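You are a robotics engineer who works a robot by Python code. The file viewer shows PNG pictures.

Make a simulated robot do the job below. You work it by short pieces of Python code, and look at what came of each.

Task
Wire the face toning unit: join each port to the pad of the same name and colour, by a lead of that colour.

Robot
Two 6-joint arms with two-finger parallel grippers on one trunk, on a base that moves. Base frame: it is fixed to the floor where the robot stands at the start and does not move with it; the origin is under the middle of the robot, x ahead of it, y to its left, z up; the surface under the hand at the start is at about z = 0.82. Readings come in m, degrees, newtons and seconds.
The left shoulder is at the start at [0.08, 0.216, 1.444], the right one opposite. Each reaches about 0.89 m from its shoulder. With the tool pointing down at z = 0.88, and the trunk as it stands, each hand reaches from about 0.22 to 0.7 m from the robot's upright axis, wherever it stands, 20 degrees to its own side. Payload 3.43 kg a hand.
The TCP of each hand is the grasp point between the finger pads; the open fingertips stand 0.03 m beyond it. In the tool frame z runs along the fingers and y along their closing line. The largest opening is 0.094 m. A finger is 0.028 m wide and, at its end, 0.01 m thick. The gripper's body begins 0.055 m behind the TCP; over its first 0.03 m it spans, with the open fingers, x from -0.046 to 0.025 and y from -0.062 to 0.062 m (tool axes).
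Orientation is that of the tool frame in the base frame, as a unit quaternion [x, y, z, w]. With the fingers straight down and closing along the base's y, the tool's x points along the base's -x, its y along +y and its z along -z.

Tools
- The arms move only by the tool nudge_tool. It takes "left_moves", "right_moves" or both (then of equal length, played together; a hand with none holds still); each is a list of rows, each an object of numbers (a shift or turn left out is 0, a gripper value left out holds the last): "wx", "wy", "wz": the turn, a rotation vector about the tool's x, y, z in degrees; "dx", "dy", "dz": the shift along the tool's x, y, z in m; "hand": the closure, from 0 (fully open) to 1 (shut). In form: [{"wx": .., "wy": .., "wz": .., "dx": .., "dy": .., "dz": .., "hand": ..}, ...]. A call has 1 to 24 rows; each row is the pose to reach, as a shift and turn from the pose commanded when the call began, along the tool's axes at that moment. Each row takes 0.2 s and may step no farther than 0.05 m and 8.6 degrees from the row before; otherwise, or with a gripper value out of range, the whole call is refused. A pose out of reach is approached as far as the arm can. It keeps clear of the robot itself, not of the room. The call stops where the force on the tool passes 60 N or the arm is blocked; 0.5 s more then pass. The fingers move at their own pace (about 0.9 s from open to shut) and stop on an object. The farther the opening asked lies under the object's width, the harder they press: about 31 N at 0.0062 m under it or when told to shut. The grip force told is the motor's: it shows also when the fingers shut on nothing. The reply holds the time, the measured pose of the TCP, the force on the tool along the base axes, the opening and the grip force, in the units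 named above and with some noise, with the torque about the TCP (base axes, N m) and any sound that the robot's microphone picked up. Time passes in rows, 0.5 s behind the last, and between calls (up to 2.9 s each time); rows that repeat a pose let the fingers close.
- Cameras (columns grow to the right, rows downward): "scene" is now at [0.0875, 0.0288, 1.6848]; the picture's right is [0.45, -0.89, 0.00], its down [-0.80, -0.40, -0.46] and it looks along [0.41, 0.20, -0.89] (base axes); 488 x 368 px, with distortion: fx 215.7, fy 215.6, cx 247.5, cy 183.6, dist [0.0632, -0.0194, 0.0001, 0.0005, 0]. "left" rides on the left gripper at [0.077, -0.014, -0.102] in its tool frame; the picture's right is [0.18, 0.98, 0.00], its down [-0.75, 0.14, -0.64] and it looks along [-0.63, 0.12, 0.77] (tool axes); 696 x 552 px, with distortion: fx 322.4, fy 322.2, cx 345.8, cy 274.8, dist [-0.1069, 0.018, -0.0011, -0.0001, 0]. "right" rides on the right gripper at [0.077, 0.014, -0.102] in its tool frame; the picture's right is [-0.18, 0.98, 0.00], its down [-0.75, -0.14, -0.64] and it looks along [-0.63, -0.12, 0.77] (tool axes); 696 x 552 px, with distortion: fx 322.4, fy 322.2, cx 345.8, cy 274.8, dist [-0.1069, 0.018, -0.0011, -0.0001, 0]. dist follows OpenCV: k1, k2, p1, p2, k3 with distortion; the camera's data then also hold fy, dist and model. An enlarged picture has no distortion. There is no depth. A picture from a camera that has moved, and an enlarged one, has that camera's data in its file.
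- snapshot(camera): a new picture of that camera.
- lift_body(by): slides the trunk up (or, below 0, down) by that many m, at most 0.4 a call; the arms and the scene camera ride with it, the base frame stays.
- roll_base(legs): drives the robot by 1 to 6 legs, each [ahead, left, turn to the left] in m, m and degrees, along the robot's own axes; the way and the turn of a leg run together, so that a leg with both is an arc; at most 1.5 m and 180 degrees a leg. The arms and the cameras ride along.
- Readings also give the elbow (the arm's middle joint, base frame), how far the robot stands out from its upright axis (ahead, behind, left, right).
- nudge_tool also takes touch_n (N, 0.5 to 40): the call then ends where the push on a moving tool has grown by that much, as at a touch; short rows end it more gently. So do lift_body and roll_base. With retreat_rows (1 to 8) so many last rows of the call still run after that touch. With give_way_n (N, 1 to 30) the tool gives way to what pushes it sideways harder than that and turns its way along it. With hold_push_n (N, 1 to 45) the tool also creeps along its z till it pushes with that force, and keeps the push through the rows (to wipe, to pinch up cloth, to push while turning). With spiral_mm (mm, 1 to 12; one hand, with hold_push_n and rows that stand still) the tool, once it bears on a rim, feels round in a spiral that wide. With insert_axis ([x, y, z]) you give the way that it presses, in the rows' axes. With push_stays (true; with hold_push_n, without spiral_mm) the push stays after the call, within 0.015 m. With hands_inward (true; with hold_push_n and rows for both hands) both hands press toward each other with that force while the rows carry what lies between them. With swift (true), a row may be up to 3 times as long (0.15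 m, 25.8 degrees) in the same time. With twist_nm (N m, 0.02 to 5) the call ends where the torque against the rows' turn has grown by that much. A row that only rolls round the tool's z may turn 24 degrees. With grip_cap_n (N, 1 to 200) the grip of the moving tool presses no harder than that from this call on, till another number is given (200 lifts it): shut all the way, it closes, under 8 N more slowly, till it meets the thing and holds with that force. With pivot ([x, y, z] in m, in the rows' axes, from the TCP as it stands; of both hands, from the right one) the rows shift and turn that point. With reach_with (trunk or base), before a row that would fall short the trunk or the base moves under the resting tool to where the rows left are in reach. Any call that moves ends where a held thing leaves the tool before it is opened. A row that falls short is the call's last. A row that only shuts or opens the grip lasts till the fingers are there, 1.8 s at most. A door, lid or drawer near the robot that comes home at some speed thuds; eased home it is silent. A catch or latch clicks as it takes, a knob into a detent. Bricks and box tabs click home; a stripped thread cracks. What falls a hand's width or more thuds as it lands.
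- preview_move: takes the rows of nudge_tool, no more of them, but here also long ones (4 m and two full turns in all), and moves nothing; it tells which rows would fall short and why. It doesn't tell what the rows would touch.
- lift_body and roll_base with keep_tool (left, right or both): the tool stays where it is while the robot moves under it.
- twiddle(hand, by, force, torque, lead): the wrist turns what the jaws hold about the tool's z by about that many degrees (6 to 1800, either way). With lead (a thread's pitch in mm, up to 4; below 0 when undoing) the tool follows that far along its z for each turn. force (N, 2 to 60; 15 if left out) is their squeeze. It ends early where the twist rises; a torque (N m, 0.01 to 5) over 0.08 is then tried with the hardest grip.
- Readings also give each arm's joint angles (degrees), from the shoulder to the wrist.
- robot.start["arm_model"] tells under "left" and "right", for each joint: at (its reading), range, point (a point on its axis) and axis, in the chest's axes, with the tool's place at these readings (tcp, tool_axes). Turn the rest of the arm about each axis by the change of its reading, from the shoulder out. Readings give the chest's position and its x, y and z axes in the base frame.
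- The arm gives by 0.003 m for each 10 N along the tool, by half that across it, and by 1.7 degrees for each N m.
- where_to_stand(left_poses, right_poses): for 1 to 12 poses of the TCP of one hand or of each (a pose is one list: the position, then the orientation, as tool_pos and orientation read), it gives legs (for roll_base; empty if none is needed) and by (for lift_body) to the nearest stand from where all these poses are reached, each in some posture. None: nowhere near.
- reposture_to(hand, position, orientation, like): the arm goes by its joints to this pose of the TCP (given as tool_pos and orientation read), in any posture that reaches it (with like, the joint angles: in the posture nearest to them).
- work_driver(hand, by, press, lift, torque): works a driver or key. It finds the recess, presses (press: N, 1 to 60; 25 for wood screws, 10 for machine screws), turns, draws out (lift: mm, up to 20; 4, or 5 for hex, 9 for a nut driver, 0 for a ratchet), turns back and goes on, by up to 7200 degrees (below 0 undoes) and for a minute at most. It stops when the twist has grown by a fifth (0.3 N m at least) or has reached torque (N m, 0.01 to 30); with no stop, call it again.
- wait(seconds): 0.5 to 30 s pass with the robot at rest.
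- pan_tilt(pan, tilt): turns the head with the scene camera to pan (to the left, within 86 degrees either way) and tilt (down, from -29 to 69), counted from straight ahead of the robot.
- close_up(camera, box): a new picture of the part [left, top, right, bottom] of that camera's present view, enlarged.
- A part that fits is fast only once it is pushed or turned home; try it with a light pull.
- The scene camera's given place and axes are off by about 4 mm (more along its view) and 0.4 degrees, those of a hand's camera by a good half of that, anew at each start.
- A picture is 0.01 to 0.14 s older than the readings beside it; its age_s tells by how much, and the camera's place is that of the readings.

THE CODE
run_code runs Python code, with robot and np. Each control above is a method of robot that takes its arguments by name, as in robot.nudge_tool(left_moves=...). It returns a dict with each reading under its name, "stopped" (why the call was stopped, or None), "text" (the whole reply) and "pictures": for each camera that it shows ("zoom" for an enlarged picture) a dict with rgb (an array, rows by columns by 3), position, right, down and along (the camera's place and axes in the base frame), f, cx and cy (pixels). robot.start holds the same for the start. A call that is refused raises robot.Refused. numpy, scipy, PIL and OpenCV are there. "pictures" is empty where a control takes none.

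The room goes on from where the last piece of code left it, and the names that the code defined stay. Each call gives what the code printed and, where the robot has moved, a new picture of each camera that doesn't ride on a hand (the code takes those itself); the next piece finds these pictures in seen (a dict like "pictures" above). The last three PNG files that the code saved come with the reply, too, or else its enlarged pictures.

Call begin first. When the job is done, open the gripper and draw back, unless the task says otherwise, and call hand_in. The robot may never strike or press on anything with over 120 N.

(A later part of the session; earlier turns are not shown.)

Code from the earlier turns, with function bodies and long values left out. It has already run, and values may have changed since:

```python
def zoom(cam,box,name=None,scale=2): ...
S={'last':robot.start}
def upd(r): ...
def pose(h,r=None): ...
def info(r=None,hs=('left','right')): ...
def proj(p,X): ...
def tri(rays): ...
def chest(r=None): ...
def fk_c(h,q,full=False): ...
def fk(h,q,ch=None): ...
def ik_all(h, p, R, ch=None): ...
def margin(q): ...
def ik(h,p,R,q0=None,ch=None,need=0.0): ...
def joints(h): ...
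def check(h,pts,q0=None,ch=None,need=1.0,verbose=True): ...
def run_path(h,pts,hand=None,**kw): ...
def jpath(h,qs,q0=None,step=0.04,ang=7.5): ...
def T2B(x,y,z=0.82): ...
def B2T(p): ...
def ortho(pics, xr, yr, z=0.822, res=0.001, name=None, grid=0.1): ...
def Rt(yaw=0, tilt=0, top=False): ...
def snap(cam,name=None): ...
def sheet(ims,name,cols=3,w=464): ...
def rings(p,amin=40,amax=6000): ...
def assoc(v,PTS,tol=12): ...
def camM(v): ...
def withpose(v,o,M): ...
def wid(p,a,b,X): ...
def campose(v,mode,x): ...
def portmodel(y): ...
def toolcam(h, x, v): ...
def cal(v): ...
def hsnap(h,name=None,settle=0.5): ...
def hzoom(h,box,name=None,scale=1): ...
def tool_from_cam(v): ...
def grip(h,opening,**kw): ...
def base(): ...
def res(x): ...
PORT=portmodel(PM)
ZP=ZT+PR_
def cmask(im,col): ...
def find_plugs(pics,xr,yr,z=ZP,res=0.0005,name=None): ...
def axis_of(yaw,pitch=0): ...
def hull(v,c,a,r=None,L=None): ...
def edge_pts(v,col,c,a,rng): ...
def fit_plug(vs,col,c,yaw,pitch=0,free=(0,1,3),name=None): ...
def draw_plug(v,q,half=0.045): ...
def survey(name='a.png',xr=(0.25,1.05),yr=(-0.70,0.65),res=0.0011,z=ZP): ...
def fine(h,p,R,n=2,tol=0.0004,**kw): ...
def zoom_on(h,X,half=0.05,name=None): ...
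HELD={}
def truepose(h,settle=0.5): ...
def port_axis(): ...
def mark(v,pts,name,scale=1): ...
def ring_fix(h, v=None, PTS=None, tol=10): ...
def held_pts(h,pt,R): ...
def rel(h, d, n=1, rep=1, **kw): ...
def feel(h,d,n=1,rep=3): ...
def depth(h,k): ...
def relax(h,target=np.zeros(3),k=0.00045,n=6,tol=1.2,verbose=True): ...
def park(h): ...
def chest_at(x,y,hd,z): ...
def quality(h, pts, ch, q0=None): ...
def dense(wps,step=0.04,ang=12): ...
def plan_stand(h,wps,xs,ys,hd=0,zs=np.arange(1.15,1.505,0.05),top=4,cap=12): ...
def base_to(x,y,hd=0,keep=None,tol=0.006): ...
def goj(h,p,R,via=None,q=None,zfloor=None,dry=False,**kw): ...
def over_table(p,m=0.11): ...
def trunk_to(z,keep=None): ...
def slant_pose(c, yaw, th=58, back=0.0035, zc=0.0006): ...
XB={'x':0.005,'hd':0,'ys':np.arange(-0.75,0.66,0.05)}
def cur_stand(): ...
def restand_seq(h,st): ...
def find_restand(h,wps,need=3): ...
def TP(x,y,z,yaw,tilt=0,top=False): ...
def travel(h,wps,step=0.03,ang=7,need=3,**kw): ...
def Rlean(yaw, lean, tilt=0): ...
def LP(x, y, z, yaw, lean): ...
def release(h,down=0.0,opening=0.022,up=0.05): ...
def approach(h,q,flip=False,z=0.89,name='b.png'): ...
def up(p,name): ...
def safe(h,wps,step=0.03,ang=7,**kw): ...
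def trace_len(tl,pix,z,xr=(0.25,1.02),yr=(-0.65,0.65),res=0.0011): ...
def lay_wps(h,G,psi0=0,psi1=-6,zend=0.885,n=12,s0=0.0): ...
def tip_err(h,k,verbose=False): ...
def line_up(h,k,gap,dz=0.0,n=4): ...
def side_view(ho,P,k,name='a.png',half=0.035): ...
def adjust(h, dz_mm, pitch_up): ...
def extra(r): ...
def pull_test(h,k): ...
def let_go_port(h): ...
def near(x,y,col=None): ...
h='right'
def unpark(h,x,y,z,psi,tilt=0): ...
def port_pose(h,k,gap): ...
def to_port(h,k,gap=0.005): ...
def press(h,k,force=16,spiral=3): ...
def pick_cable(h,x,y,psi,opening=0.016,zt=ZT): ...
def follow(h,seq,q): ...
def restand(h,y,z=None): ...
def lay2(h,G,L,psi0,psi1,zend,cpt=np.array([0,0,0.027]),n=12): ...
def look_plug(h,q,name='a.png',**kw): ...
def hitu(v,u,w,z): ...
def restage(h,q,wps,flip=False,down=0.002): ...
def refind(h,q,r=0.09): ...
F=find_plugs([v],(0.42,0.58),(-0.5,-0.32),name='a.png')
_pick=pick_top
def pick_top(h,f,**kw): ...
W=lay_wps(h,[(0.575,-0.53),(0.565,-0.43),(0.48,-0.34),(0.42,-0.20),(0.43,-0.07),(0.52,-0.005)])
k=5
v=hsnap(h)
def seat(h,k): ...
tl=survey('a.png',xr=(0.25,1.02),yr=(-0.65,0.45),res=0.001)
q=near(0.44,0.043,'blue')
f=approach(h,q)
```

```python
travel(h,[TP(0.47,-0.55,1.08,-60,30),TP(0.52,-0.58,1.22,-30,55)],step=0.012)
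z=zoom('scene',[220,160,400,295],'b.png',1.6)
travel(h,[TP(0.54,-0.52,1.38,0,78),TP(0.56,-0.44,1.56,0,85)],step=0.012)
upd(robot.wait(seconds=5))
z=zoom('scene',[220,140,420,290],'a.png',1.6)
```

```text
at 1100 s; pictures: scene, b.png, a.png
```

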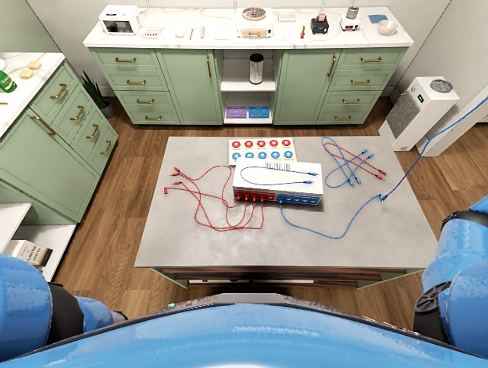

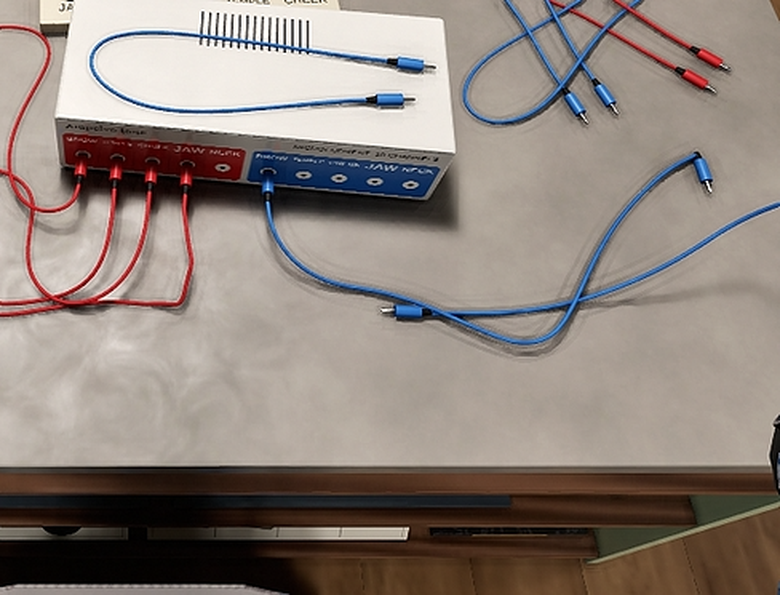

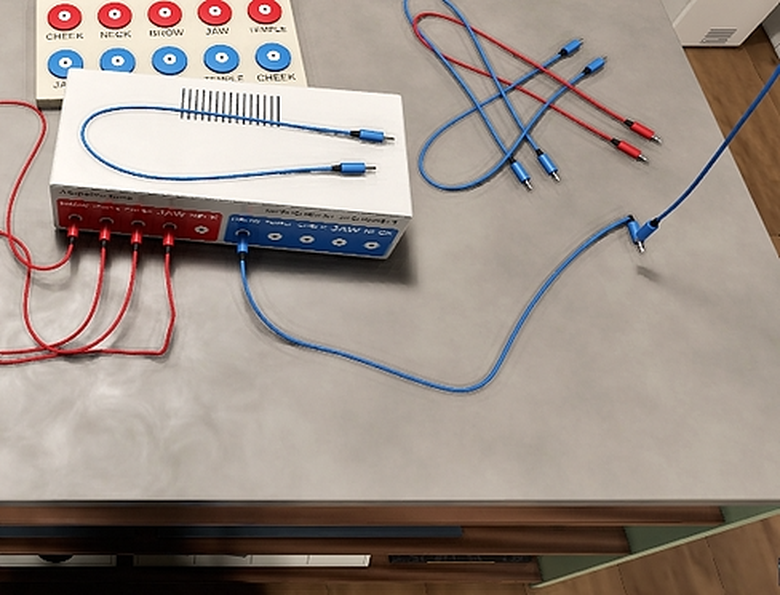

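```python
travel(h,[TP(0.565,-0.555,1.56,0,85)],step=0.006)
upd(robot.wait(seconds=8))
W=lay_wps(h,[(0.59,-0.56),(0.54,-0.49),(0.48,-0.38),(0.46,-0.25),(0.43,-0.15),(0.45,-0.07),(0.52,-0.042)])
travel(h,W[:3],step=0.008); travel(h,W[3:],step=0.015)
k=6; P=to_port(h,k)
seat(h,k)
park(h); base_to(0.0,-0.1)
tl=survey('a.png',xr=(0.25,1.02),yr=(-0.65,0.25),res=0.001)
PLG=find_plugs(tl,(0.3,1.0),(-0.66,0.25),res=0.0007)
```

```text
ground length 0.612
restand y 0.35 z 1.50 margin 17 for 10 of 10 wps
base [0.0007 0.3507 0.1   ]
 tip [-19.8  -1.8  -0.8] rings 3 fix [ 0.7 -0.6 -0.5]
 tip [-4.3 -0.5  0.8] rings 3 fix [ 0.4 -0.9  0.4]
 tip [-5.3 -0.5 -0.4] rings 3 fix [-0.6 -0.1 -0.2]
['the right tool went since the first touch: [0.0067, 0.0015, 0.0011]', 'heard: snap', 'stops so far: 1', 'stopped in row 6 (right hand): it sank and bears again, or is held from two sides; the commanded pose is now the measured one'] [-5.8, -3.6, 2.9]
depth [14.8  0.1 -0.5] 3 fix [ 0.3 -0.6  0.7]
pull 4.5 N, depth 14.8 -> 14.7 ['stops so far: 1']
base [-0.0033 -0.1087  0.1   ]
at 1164 s; pictures: scene, b.png, a.png
```

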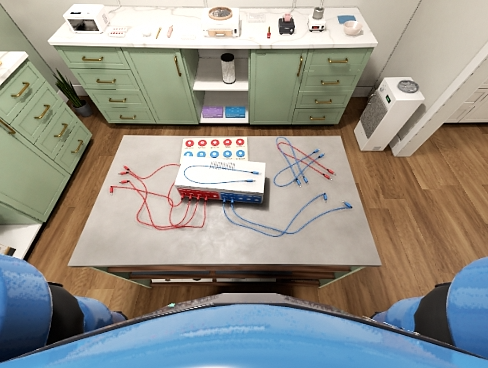

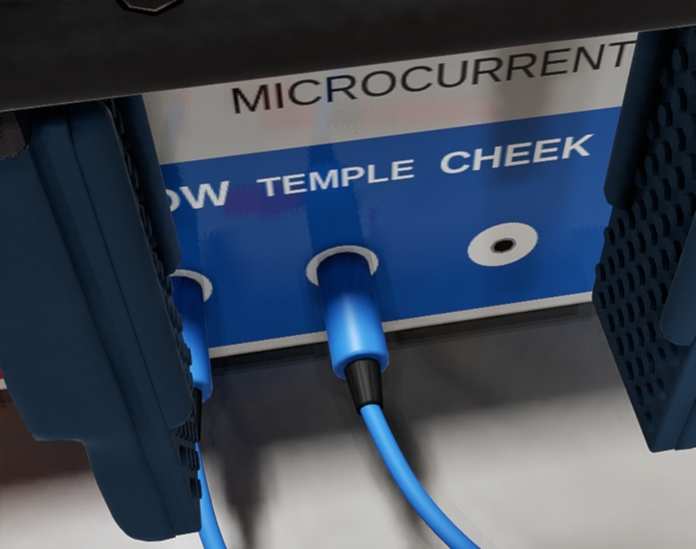

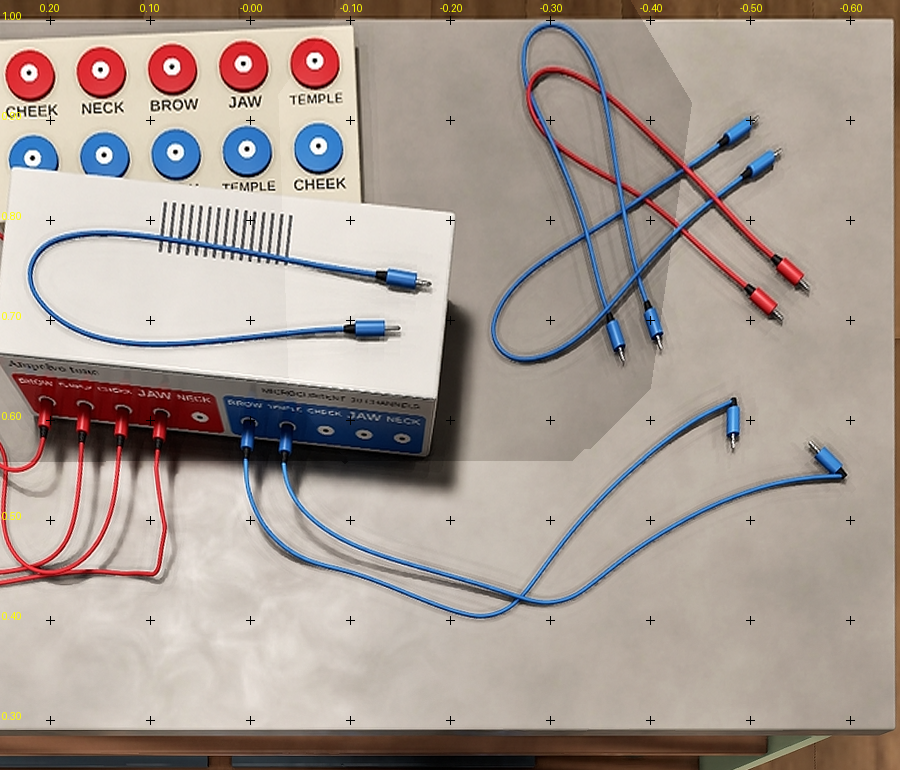

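```python
q=near(0.749,-0.54,'red')
c=q['c']; print(plan_stand(h,[TP(c[0],c[1],0.92,q['yaw']),TP(c[0]+0.005,c[1]+0.005,0.847,q['yaw'])],[0.005],XB['ys'],zs=np.arange(1.15,1.3,0.025)))
base_to(0.005,-0.3)
grip(h,0.06)
unpark(h,0.58,-0.52,0.99,-125)
travel(h,[TP(0.62,-0.53,0.92,-131)])
travel(h,[TP(c[0],c[1],0.90,q['yaw'])]); info(hs=[h]); print(cur_stand())
```

```text
{'col': 'red', 'c': array([ 0.7489, -0.5391,  0.8257]), 'yaw': np.float64(-133.18778866579865)}
margin 6.1 x 0.01 y -0.30 z 1.15 [   2.   69.    0.   39.   -0. -109.  131.]
margin 6.1 x 0.01 y -0.35 z 1.15 [  -2.   69.    0.   39.   -0. -109.  135.]
margin 5.1 x 0.01 y -0.25 z 1.15 [   6.   71.    0.   37.   -0. -107.  127.]
margin 3.7 x 0.01 y -0.30 z 1.17 [   2.   68.    0.   38.   -0. -106.  131.]
(0.005, np.float64(-0.30000000000000004), np.float64(1.15), array([   2.0287,   69.3987,    0.    ,   39.4968,   -0.    , -108.8954,  131.1591]))
base [ 0.0041 -0.2983  0.    ]
q [  0.  23.   0.  76.   0. -99. 124.] zmin 0.990
restand y -0.30 z 1.40 margin 17 for 1 of 2 wps
restand y -0.30 z 1.30 margin 20 for 1 of 2 wps
restand y -0.30 z 1.20 margin 10 for 1 of 1 wps
t=1180.8 stopped=None
 right p=[0.8659, -0.3145, 0.8994] q=[0.854, 0.52, 0.0, -0.001] F=[-0.4, -0.2, -0.5] M=[-0.01, -0.05, -0.01] open=0.0604 g=0.1 j=[2.0, 64.8, 0.0, 36.5, 0.0, -101.2, 131.2]
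(np.float64(0.006722694297153636), np.float64(-0.3019957042432674), 1.1998)
at 1181 s; pictures: scene
```

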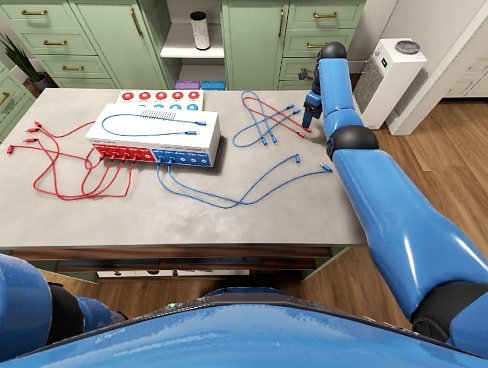

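```python
trunk_to(1.16,keep=h)
f=look_plug(h,q,'b.png')
assert pick_top(h,f,ahead=0.0065)
safe(h,[(pose(h)[0]+[0,0,0.035],None)],step=0.012)
trunk_to(1.30)
travel(h,[TP(0.72,-0.50,1.06,-90,15),TP(0.72,-0.45,1.15,-50,45),TP(0.72,-0.42,1.28,-20,70)],step=0.015)
info(hs=[h]); print(cur_stand())
```

```text
plug red [ 0.7516 -0.538   0.8257] yaw -132.4 pitch 0.0 n 63 err 0.19
touch True z 0.8486 Fz 1.4
in hand c [-0.0077  0.0016  0.0228] axis [-1.     -0.0006 -0.0012] open 0.0107 g 31.0 F [-0.24, 0.07, 1.28]
restand y -0.20 z 1.35 margin 7 for 3 of 3 wps
base [-0.004  -0.1941  0.2   ]
t=1204.4 stopped=None
 right p=[0.8093, -0.2078, 1.2785] q=[0.03, 0.819, -0.021, 0.572] F=[-0.2, 0.8, -0.2] M=[0.01, -0.02, 0.01] open=0.0107 g=30.9 j=[-6.7, 41.1, 0.0, 107.1, -25.6, -81.5, 14.0]
(np.float64(-0.004090486553401185), np.float64(-0.19431355567678865), 1.3491)
at 1204 s; pictures: scene, b.png
```

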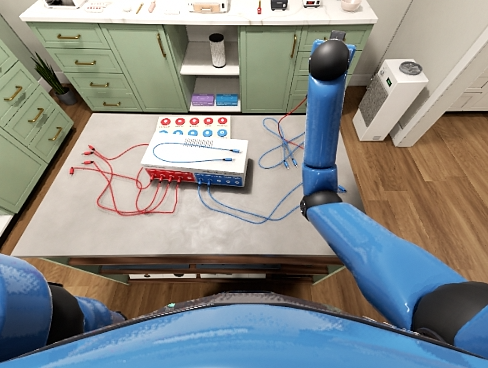

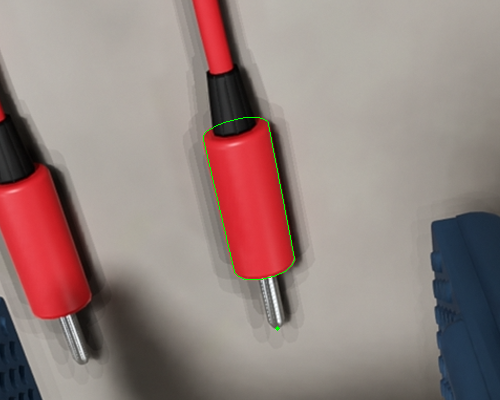

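```python
restand(h,0.0,1.45)
z=zoom('scene',[270,110,400,208],'a.png',1.4)
travel(h,[TP(0.73,-0.40,1.44,-5,85)],step=0.01)
upd(robot.wait(seconds=1))
z=zoom('scene',[270,110,400,208],'b.png',1.4)
```

```text
base [ 0.0015 -0.0009 -0.3   ]
at 1219 s; pictures: scene, a.png, b.png
```

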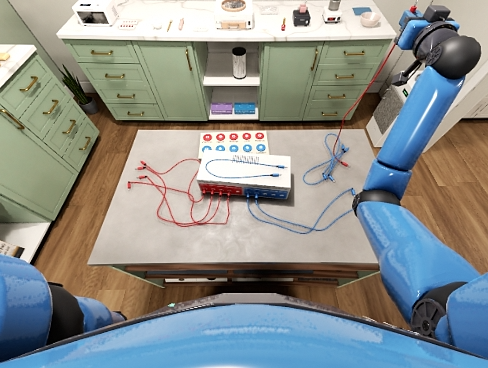

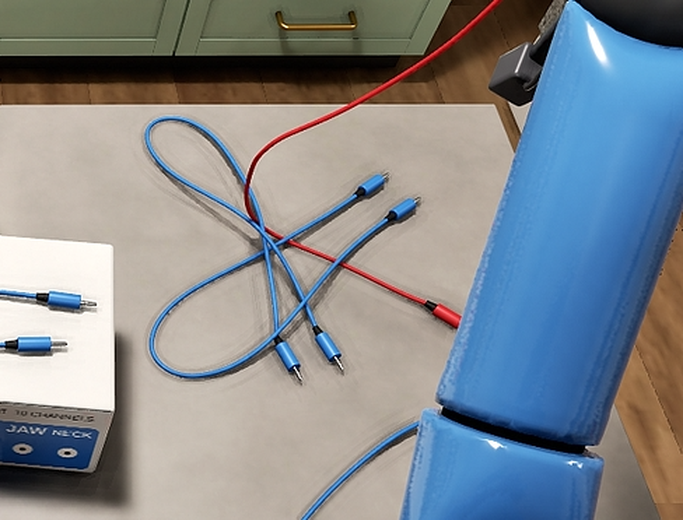

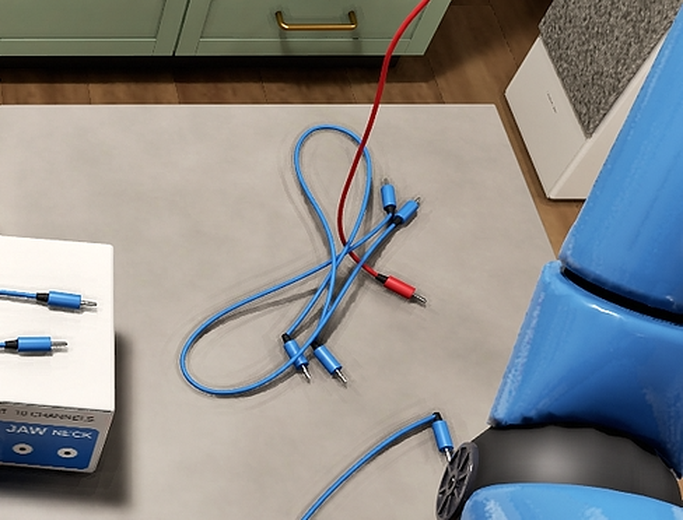

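```python
travel(h,[TP(0.75,-0.27,1.46,0,85),TP(0.74,-0.22,1.52,0,85)],step=0.008)
z=zoom('scene',[270,110,400,208],'a.png',1.4)
travel(h,[TP(0.70,-0.27,1.66,0,85)],step=0.008)
upd(robot.wait(seconds=2))
z=zoom('scene',[270,110,400,208],'b.png',1.4)
```

```text
at 1232 s; pictures: scene, a.png, b.png
```

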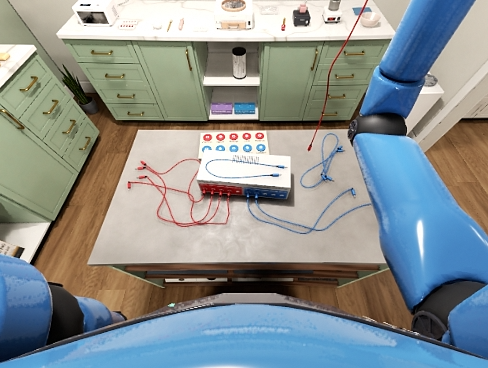

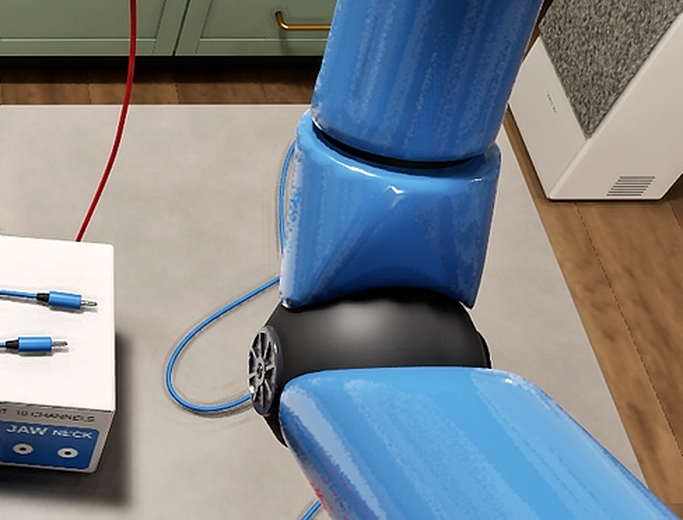

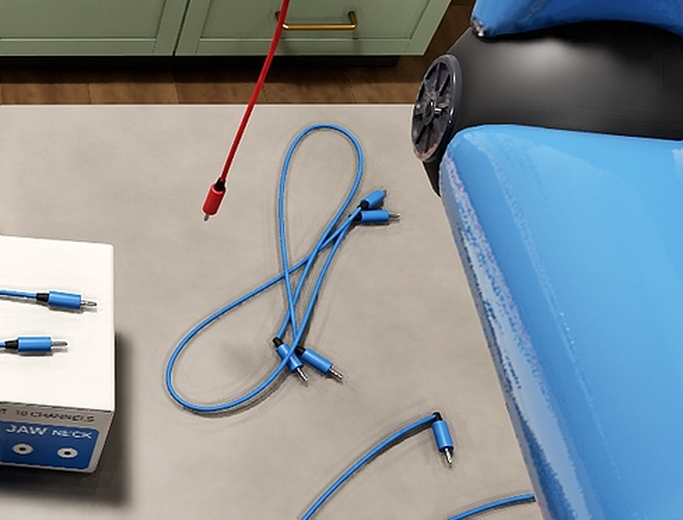

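```python
travel(h,[TP(0.55,-0.2,1.66,0,85)],step=0.012)
base_to(0.0,0.43)
travel(h,[TP(0.545,0.50,1.57,0,85)],step=0.008)
upd(robot.wait(seconds=10))
W=lay_wps(h,[(0.57,0.505),(0.52,0.43),(0.43,0.34),(0.385,0.20),(0.42,0.075),(0.53,0.05)])
travel(h,W[:3],step=0.008); travel(h,W[3:],step=0.015)
k=4; P=to_port(h,k)
seat(h,k)
park(h); base_to(0.0,0.0)
tl=survey('a.png',xr=(0.25,1.02),yr=(-0.65,0.65),res=0.001)
PLG=find_plugs(tl,(0.3,1.0),(-0.66,0.62),res=0.0007)
```

```text
restand y -0.30 z 1.45 margin 23 for 1 of 1 wps
base [ 0.0014 -0.2955 -0.5   ]
base [-0.0048  0.4269 -0.2   ]
ground length 0.620
restand y -0.00 z 1.30 margin 6 for 4 of 10 wps
base [-0.0032  0.3446  0.2   ]
["right hand out of reach, approached as far as the arm can: row 6 (row 6: the arm would meet the robot's body; short by 0.015 m and 1.0 degrees)"]
Traceback (most recent call last):
  File "code101", line 7, in <module>
    travel(h,W[:3],step=0.008); travel(h,W[3:],step=0.015)
                                ~~~~~~^^^^^^^^^^^^^^^^^^^^
  File "code49", line 22, in travel
    if r['stopped'] or r.get('short'): raise RuntimeError('travel stopped')
                                       ^^^^^^^^^^^^^^^^^^^^^^^^^^^^^^^^^^^^
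RuntimeError: travel stopped
at 1278 s; pictures: scene
```

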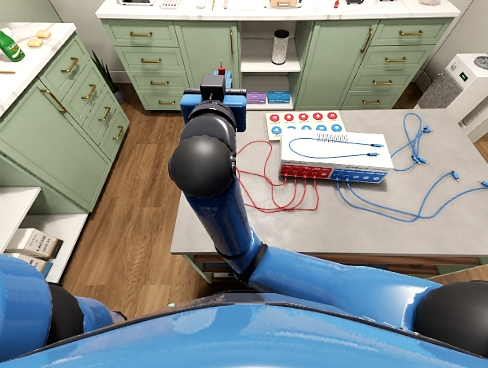

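```python
info(hs=[h]); print(cur_stand(),B2T(pose(h)[0]),S['last']['right_elbow'])
def follow(h,seq,q):
    m=99
    for p,R,ch in seq:
        s=ik_all(h,p,R,ch)
        if not s: return -99,None
        qn=min(s,key=lambda a:np.abs(a-q).max())
        if np.abs(qn-q).max()>40: return -99,None
        q=qn; m=min(m,margin(q),q[3]-20,abs(q[5])-5,q[1]-max(-14,(-q[0]-45)*0.95),q[0]+55)
        if m<-40: return m,None
    return m,q
for w in W: print(B2T(w[0]).round(3))
```

```text
t=1278.0 stopped=None
 right p=[0.33, 0.503, 1.3263] q=[-0.096, 0.75, 0.082, 0.649] F=[0.1, -0.4, 0.1] M=[0.0, -0.01, 0.0] open=0.0107 g=31.2 j=[-57.0, 35.8, 0.0, 136.5, -57.8, -94.2, 6.5]
(np.float64(-0.0031300817722442584), np.float64(0.34453913070665726), 1.3194) [0.4552 0.3933 1.3263] [0.1131, 0.3792, 1.0474]
[0.546 0.505 1.511]
[0.521 0.46  1.44 ]
[0.487 0.422 1.375]
[0.448 0.387 1.319]
[0.412 0.35  1.264]
[0.385 0.307 1.21 ]
[0.368 0.258 1.155]
[0.362 0.207 1.101]
[0.368 0.156 1.048]
[0.386 0.106 0.994]
[0.421 0.065 0.939]
[0.471 0.045 0.909]
[0.522 0.051 0.909]
at 1278 s; pictures: none, as the robot has not moved
```

```python
safe(h,[(pose(h)[0]+axis_of(0)*0.04,None)],step=0.01)
base_to(0.0,0.44,keep=h); trunk_to(1.5,keep=h); info(hs=[h])
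W2=[TP(0.48,0.33,1.25,-2,62),TP(0.46,0.25,1.16,-3,48),TP(0.43,0.17,1.07,-4,32),TP(0.41,0.10,0.99,-5,16),TP(0.44,0.055,0.93,-6,5),TP(0.522,0.051,0.909,-6,0)]
safe(h,W2,step=0.015)
k=4; P=to_port(h,k)
seat(h,k)
park(h); base_to(0.0,0.0)
tl=survey('a.png',xr=(0.25,1.02),yr=(-0.65,0.65),res=0.001)
PLG=find_plugs(tl,(0.3,1.0),(-0.66,0.62),res=0.0007)
```

```text
base [ 0.0002  0.4405 -0.2   ]
t=1289.0 stopped=None
 right p=[0.3675, 0.519, 1.3276] q=[-0.095, 0.75, 0.081, 0.649] F=[0.3, -0.1, -0.5] M=[0.01, -0.01, 0.02] open=0.0107 g=31.5 j=[-39.6, 0.7, 0.0, 138.9, -44.5, -68.1, 27.2]
 tip [-19.7  -1.6  -0.2] rings 3 fix [ 1.1 -0.7 -0.7]
 tip [-4.3  1.3 -0.9] rings 3 fix [ 0.2 -0.8 -0.3]
 tip [-5.6  0.6 -0.2] rings 3 fix [ 0.8 -0.9 -0.7]
 tip [-5.1 -0.5  0.4] rings 3 fix [ 1.3 -1.1 -0.3]
['the right tool went since the first touch: [0.0069, 0.001, 0.0012]', 'heard: snap', 'stops so far: 1', 'stopped in row 6 (right hand): it sank and bears again, or is held from two sides; the commanded pose is now the measured one'] [-3.3, -1.7, 4.0]
depth [14.9 -0.4 -0.5] 3 fix [ 1.1 -1.1 -0.5]
pull 3.0 N, depth 14.9 -> 14.2 ['stops so far: 1']
base [ 0.0016  0.0144 -0.3   ]
at 1326 s; pictures: scene, b.png, a.png
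```

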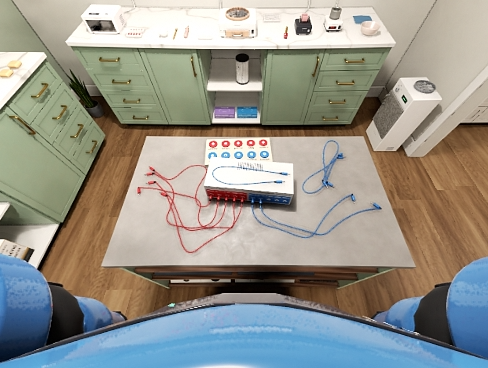

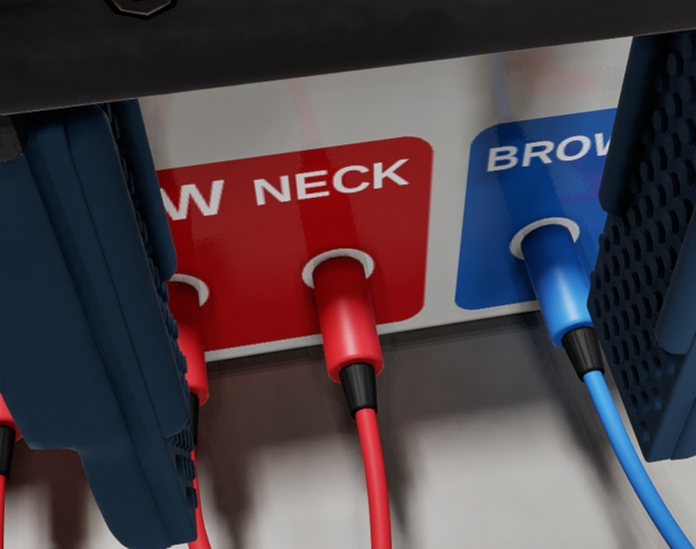

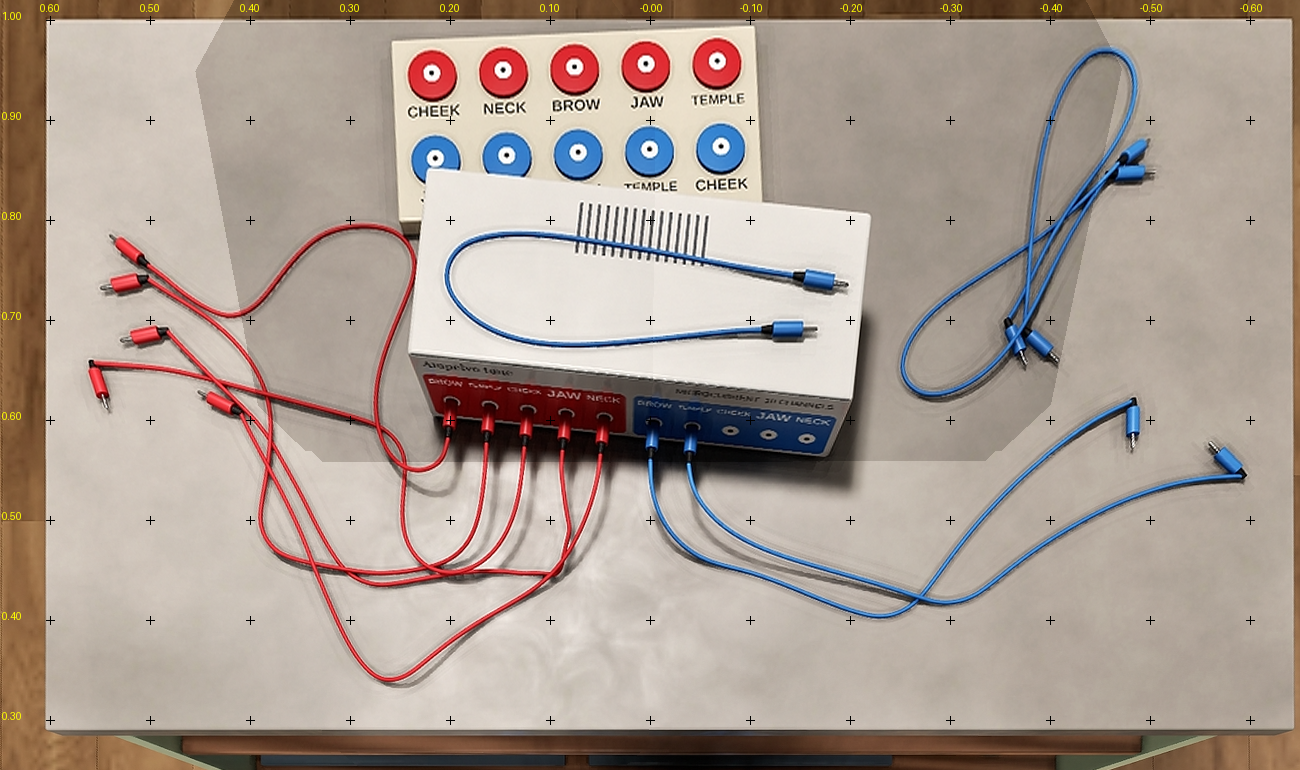

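```python
q=near(0.675,-0.392,'blue')
base_to(0.0,-0.12)
grip(h,0.094)
unpark(h,0.56,-0.38,0.99,-120)
travel(h,[TP(0.68,-0.385,0.91,-135)])
v=hsnap(h); z=zoom_on(h,T2B(0.69,-0.38,ZP),half=0.07); up(z,'r.png')
F=find_plugs([z],(0.62,0.76),(-0.45,-0.31),res=0.00025,name='a.png'); print(F)
```

```text
{'col': 'blue', 'c': array([ 0.678 , -0.3895,  0.8257]), 'yaw': np.float64(-130.81760790347855)}
base [ 0.0047 -0.1153  0.5   ]
q [   7.   20.    0.   80.    0. -101.  114.] zmin 0.990
restand y -0.12 z 1.40 margin 18 for 1 of 1 wps
[{'col': 'blue', 'c': array([ 0.6809, -0.365 ,  0.8257]), 'yaw': np.float64(-158.48453552414531)}, {'col': 'blue', 'c': array([ 0.6777, -0.3895,  0.8257]), 'yaw': np.float64(-132.17582046611847)}]
at 1338 s; pictures: scene, r.png, a.png
```

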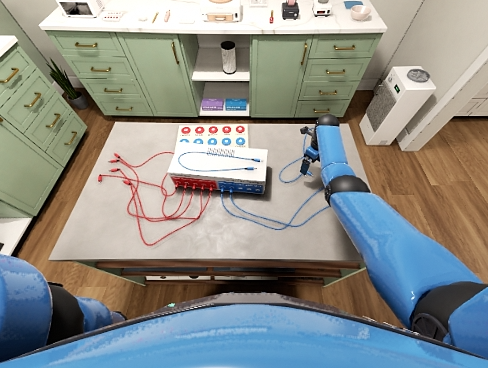

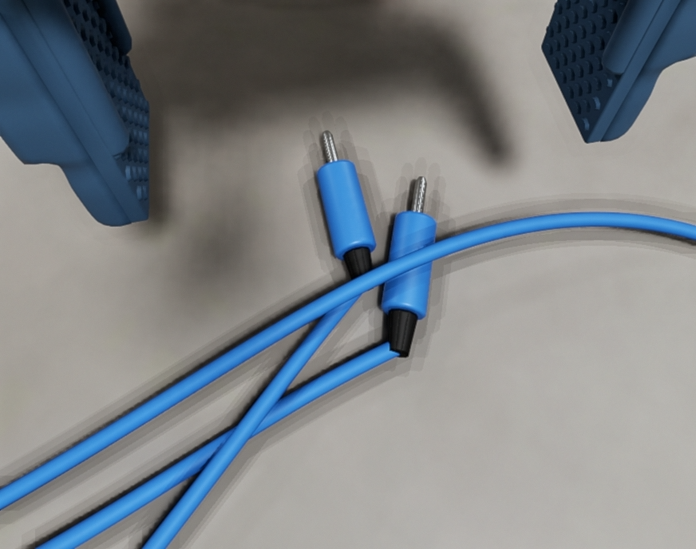

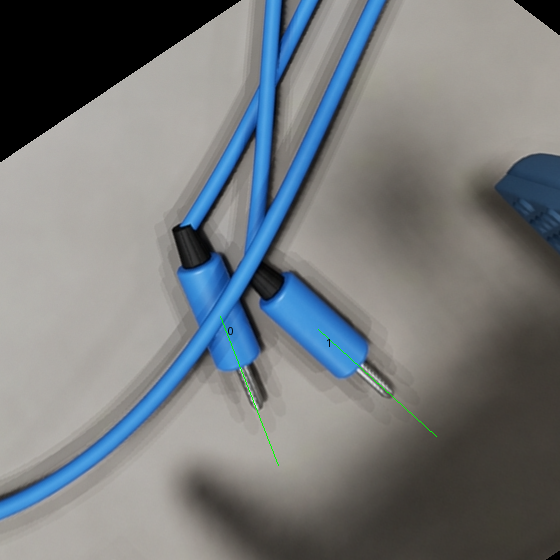

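```python
travel(h,[TP(0.70,-0.29,0.915,-45)])
v=hsnap(h); ortho([v],(0.62,0.80),(-0.38,-0.2),z=0.822,res=0.0003,name='a.png',grid=0.02)
def cable_at(v,col,x,y,z=0.822,r=0.014):
    res=0.0004; om=ortho([v],(x-2*r,x+2*r),(y-2*r,y+2*r),z,res); m=cmask(om,col)>0.3
    vv,uu=np.nonzero(m); P=np.stack([x+2*r-vv*res,y+2*r-uu*res],1); d=np.linalg.norm(P-[x,y],axis=1); c=P[d.argmin()]
    P=P[np.linalg.norm(P-c,axis=1)<r]; c=P.mean(0); w,E=np.linalg.eigh(np.cov(P.T)); a=E[:,1]
    print('cable at',c,'dir %.0f'%np.degrees(np.arctan2(a[1],a[0])),'width %.1f mm'%(np.sqrt(12*w[0])*1000)); return c,np.degrees(np.arctan2(a[1],a[0]))
c,a=cable_at(v,'blue',0.708,-0.273)
```

```text
cable at [ 0.7042 -0.2744] dir 138 width 3.8 mm
at 1342 s; pictures: scene, a.png
```

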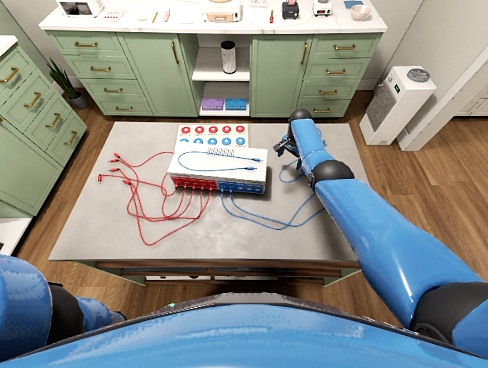

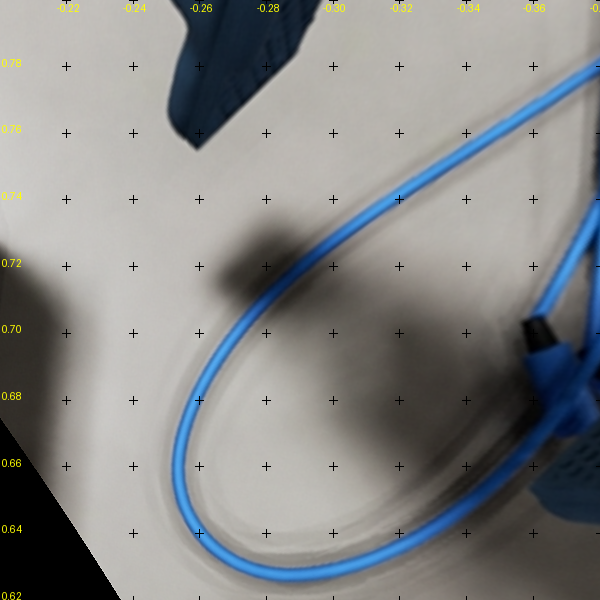

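```python
c,a=cable_at(v,'blue',0.724,-0.295); psi=a-180
travel(h,[TP(c[0],c[1],0.90,psi)])
def ensure(h,wps,need=3):
    m,_=follow(h,[(p,R,chest()) for p,R in dense([pose(h)]+wps)[1:]],joints(h))
    if m>need: return
    _,m,y,zz,order=find_restand(h,wps,need); print('restand',y,zz,m)
    if order=='B': trunk_to(zz,keep=h)
    base_to(XB['x'],y,XB['hd'],keep=h,tol=0.02)
    if order=='A': trunk_to(zz,keep=h)
ensure(h,[TP(c[0],c[1],0.845,psi)])
pick_cable(h,c[0],c[1],psi,opening=0.018)
safe(h,[(pose(h)[0]+[0,0,0.04],None)],step=0.012)
trunk_to(1.42)
travel(h,[TP(0.63,-0.29,1.10,-25,25),TP(0.58,-0.29,1.22,0,55)],step=0.012)
restand(h,0.1,1.5)
upd(robot.wait(seconds=1))
z=zoom('scene',[280,110,430,222],'a.png',1.6)
```

```text
cable at [ 0.726  -0.2976] dir 129 width 3.7 mm
restand y -0.12 z 1.25 margin 16 for 1 of 1 wps
touch True z 0.8499
open 0.0029
base [-0.0018  0.1103  0.1   ]
at 1373 s; pictures: scene, a.png
```

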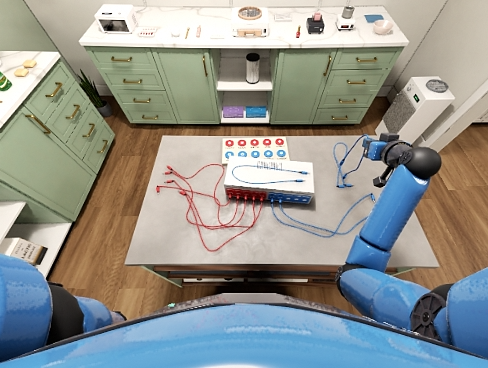

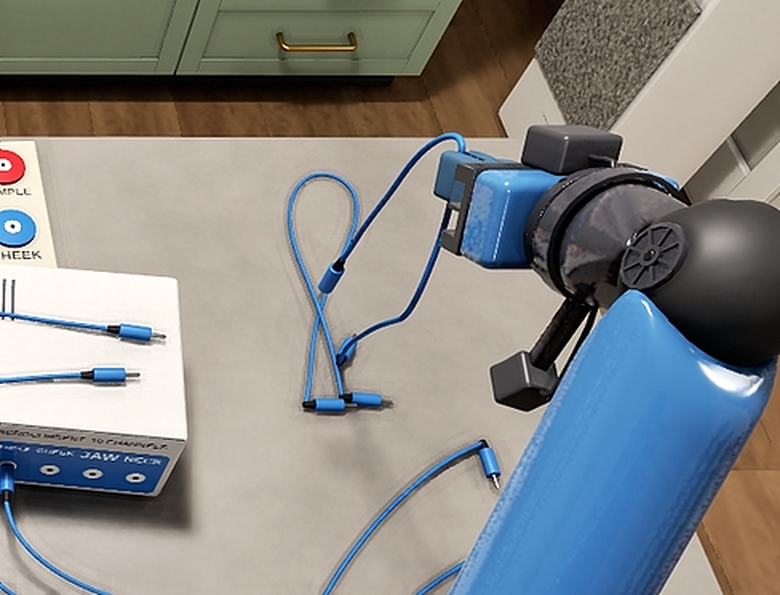

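```python
travel(h,[TP(0.56,-0.29,1.37,0,70)],step=0.012)
upd(robot.wait(seconds=1)); z=zoom('scene',[280,110,430,222],'b.png',1.2)
XB['x']=-0.17; base_to(-0.17,0.1); print(B2T(pose(h)[0]))
travel(h,[TP(0.37,-0.31,1.31,0,65)],step=0.008)
upd(robot.wait(seconds=6))
W=[TP(0.37,-0.30,1.26,0,60),TP(0.37,-0.21,1.16,0,48),TP(0.37,-0.12,1.06,0,30),TP(0.37,-0.03,0.96,0,12),TP(0.375,0.07,0.875,0,0),TP(0.375,0.09,0.856,0,0)]
travel(h,W,step=0.01)
release(h,0.002,opening=0.024)
park(h); XB['x']=0.0; base_to(0.0,-0.1)
tl=survey('a.png',xr=(0.25,1.02),yr=(-0.65,0.25),res=0.001)
PLG=find_plugs(tl,(0.3,1.0),(-0.66,0.25),res=0.0007)
```

```text
base [-0.1748  0.0987  0.3   ]
[ 0.3899 -0.3009  1.3716]
base [-0.0033 -0.0996  0.    ]
at 1416 s; pictures: scene, b.png, a.png
```

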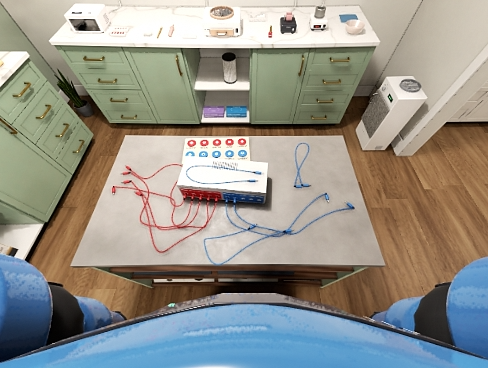

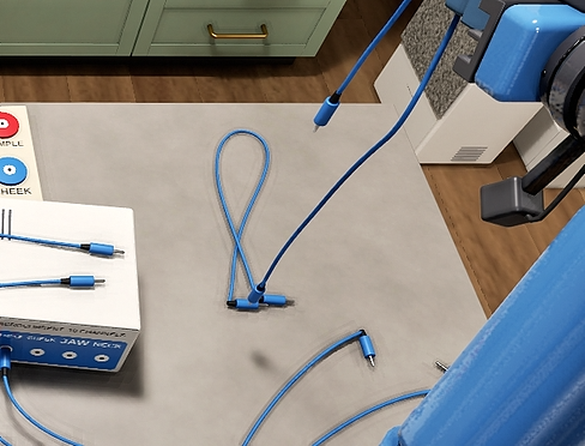

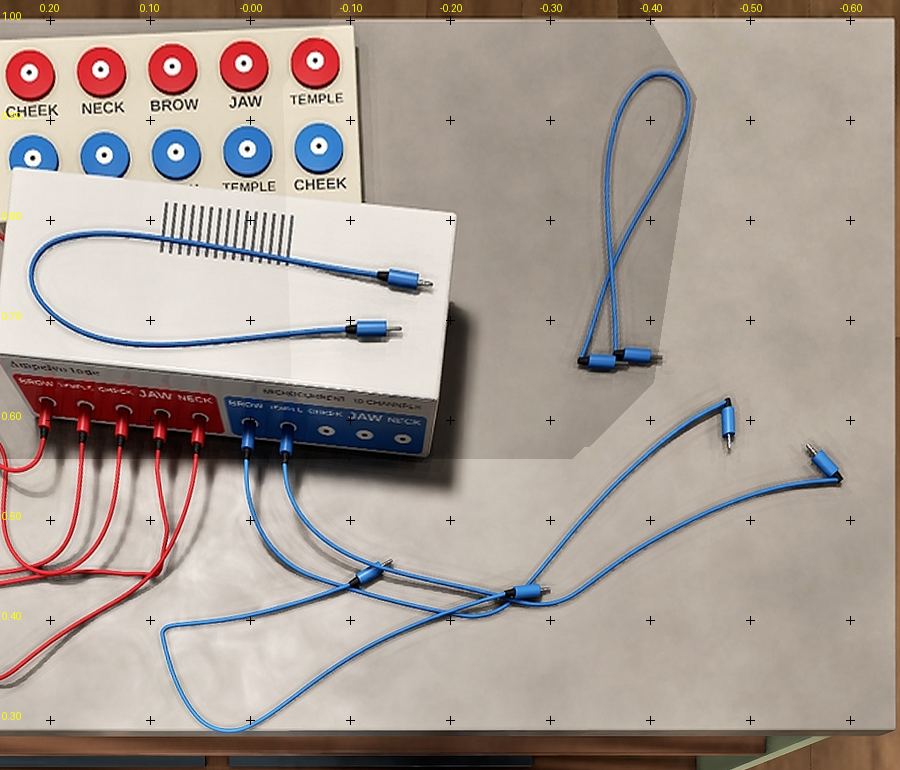

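```python
base_to(0.0,0.1); grip(h,0.06)
unpark(h,0.42,-0.04,0.97,-70); travel(h,[TP(0.415,-0.04,0.90,-70)])
v=hsnap(h); c,a=cable_at(v,'blue',0.412,-0.035); psi=(a+90+70)%180-90-70; print(psi)
pick_cable(h,c[0],c[1],psi,opening=0.016)
rel(h,[0,0,0.002],rep=0)
travel(h,[TP(0.385,0.01,0.853,-70),TP(0.37,0.085,0.853,-78)],step=0.01)
release(h,0.0,opening=0.02,up=0.03)
grip(h,0.07); travel(h,[TP(0.39,0.0,0.91,-75)])
upd(robot.wait(seconds=3))
v=hsnap(h); up(v,'r.png'); F=find_plugs([v],(0.33,0.47),(-0.1,0.06)); print(F)
```

```text
base [-0.0028  0.1071 -0.1   ]
q [ -11.   -1.    0.  105.   -0. -104.   81.] zmin 0.970
cable at [ 0.4159 -0.0294] dir 105 width 3.8 mm
-75.0722350017129
touch True z 0.8498
open 0.0029
[{'col': 'blue', 'c': array([ 0.4238, -0.0033,  0.8257]), 'yaw': np.float64(-52.28975678436805)}]
at 1448 s; pictures: scene, r.png
```

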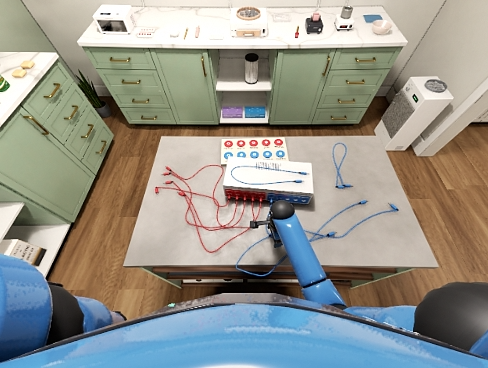

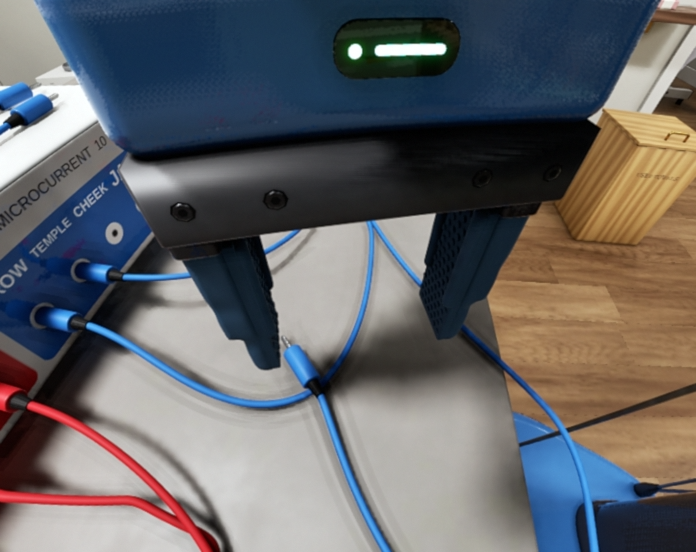

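```python
q=F[0]
f=approach(h,q)
assert pick_top(h,f,ahead=-0.004,opening=0.024)
safe(h,[(pose(h)[0]+[0,0,0.05],None)],step=0.015)
travel(h,[TP(0.38,-0.15,0.91,-85),TP(0.35,-0.36,0.87,-90),TP(0.35,-0.40,0.853,-90)],step=0.015)
release(h,0.001,opening=0.024,up=0.04)
park(h); base_to(0.0,-0.12)
tl=survey('a.png',xr=(0.22,1.02),yr=(-0.65,0.25),res=0.001)
PLG=find_plugs(tl,(0.3,1.0),(-0.66,0.25),res=0.0007)
```

```text
plug blue [ 0.4217 -0.0011  0.8257] yaw -50.4 pitch 0.0 n 41 err 0.07
touch True z 0.8543 Fz 0.9
too high
Traceback (most recent call last):
  File "code109", line 4, in <module>
    assert pick_top(h,f,ahead=-0.004,opening=0.024)
           ~~~~~~~~^^^^^^^^^^^^^^^^^^^^^^^^^^^^^^^^
AssertionError
at 1457 s; pictures: scene, b.png
```

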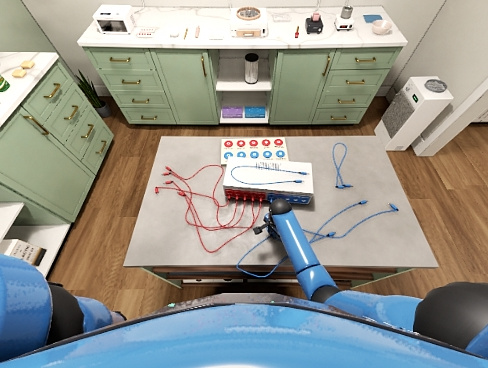

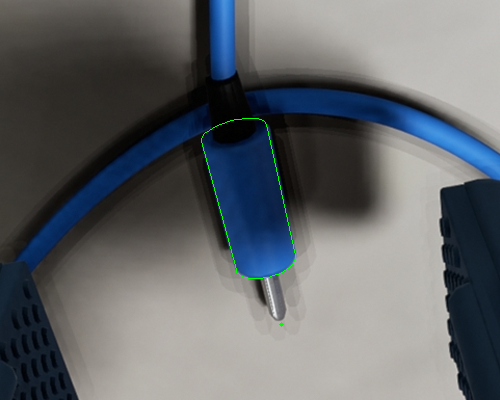

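```python
safe(h,[(pose(h)[0]+[0,0,0.04],None)],step=0.012); grip(h,0.06)
f=look_plug(h,f,'b.png')
assert pick_top(h,f,ahead=-0.014,opening=0.019)
safe(h,[(pose(h)[0]+[0,0,0.05],None)],step=0.015)
travel(h,[TP(0.38,-0.15,0.91,-85),TP(0.35,-0.36,0.87,-90),TP(0.35,-0.40,0.853,-90)],step=0.015)
release(h,0.001,opening=0.024,up=0.04)
park(h); base_to(0.0,-0.12)
tl=survey('a.png',xr=(0.22,1.02),yr=(-0.65,0.25),res=0.001)
PLG=find_plugs(tl,(0.3,1.0),(-0.66,0.25),res=0.0007)
```

```text
plug blue [ 0.4263 -0.0071  0.8257] yaw -46.5 pitch 0.0 n 50 err 0.11
touch True z 0.8501 Fz 0.6
in hand c [0.0139 0.0011 0.0243] axis [-1.      0.003   0.0063] open 0.0105 g 31.0 F [0.19, 0.42, 0.8]
base [ 0.0038 -0.1119  0.    ]
at 1484 s; pictures: scene, b.png, a.png
```

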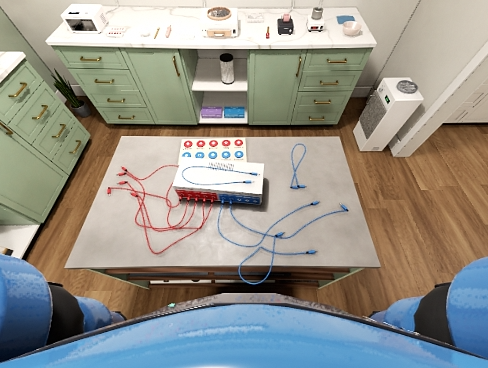

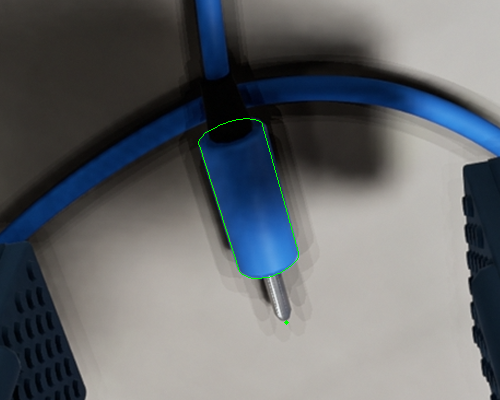

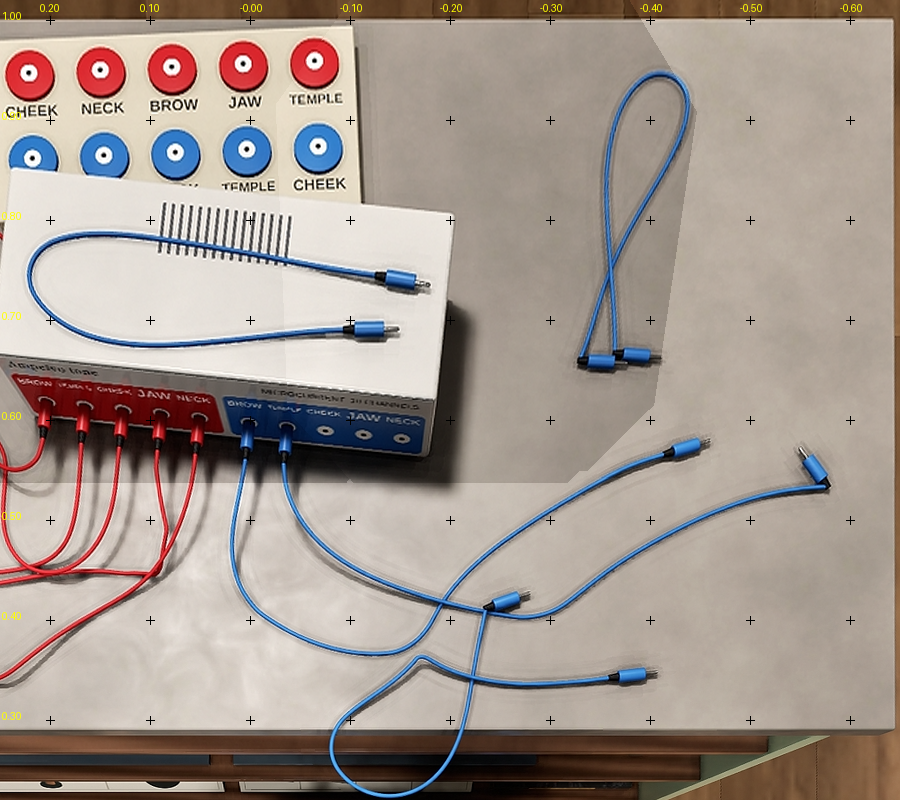

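```python
q=near(0.346,-0.383,'blue'); q['yaw']=-87
base_to(0.0,0.05); grip(h,0.06)
unpark(h,0.38,-0.38,0.97,-87)
f=approach(h,q)
assert pick_top(h,f,ahead=0.0065)
safe(h,[(pose(h)[0]+[0,0,0.05],None)],step=0.015)
travel(h,[TP(0.48,-0.40,1.0,-55,12),TP(0.52,-0.38,1.15,-20,48),TP(0.53,-0.34,1.33,0,75),TP(0.55,-0.33,1.50,0,85),TP(0.59,-0.40,1.56,0,85)],step=0.012)
upd(robot.wait(seconds=8))
z=zoom('scene',[260,130,420,250],'a.png',1.4)
```

```text
{'col': 'blue', 'c': array([ 0.3459, -0.3825,  0.8257]), 'yaw': np.float64(-82.34951119285007)}
base [0.0002 0.0431 0.    ]
q [  34.    1.    0.  102.   -0. -103.   53.] zmin 0.970
plug blue [ 0.3467 -0.3806  0.8257] yaw -83.4 pitch 0.0 n 61 err 0.18
touch True z 0.8503 Fz 0.8
in hand c [-0.0044 -0.0014  0.0245] axis [-0.9999 -0.0006  0.0013] open 0.0106 g 30.9 F [-0.37, -0.24, 2.41]
at 1524 s; pictures: scene, b.png, a.png
```

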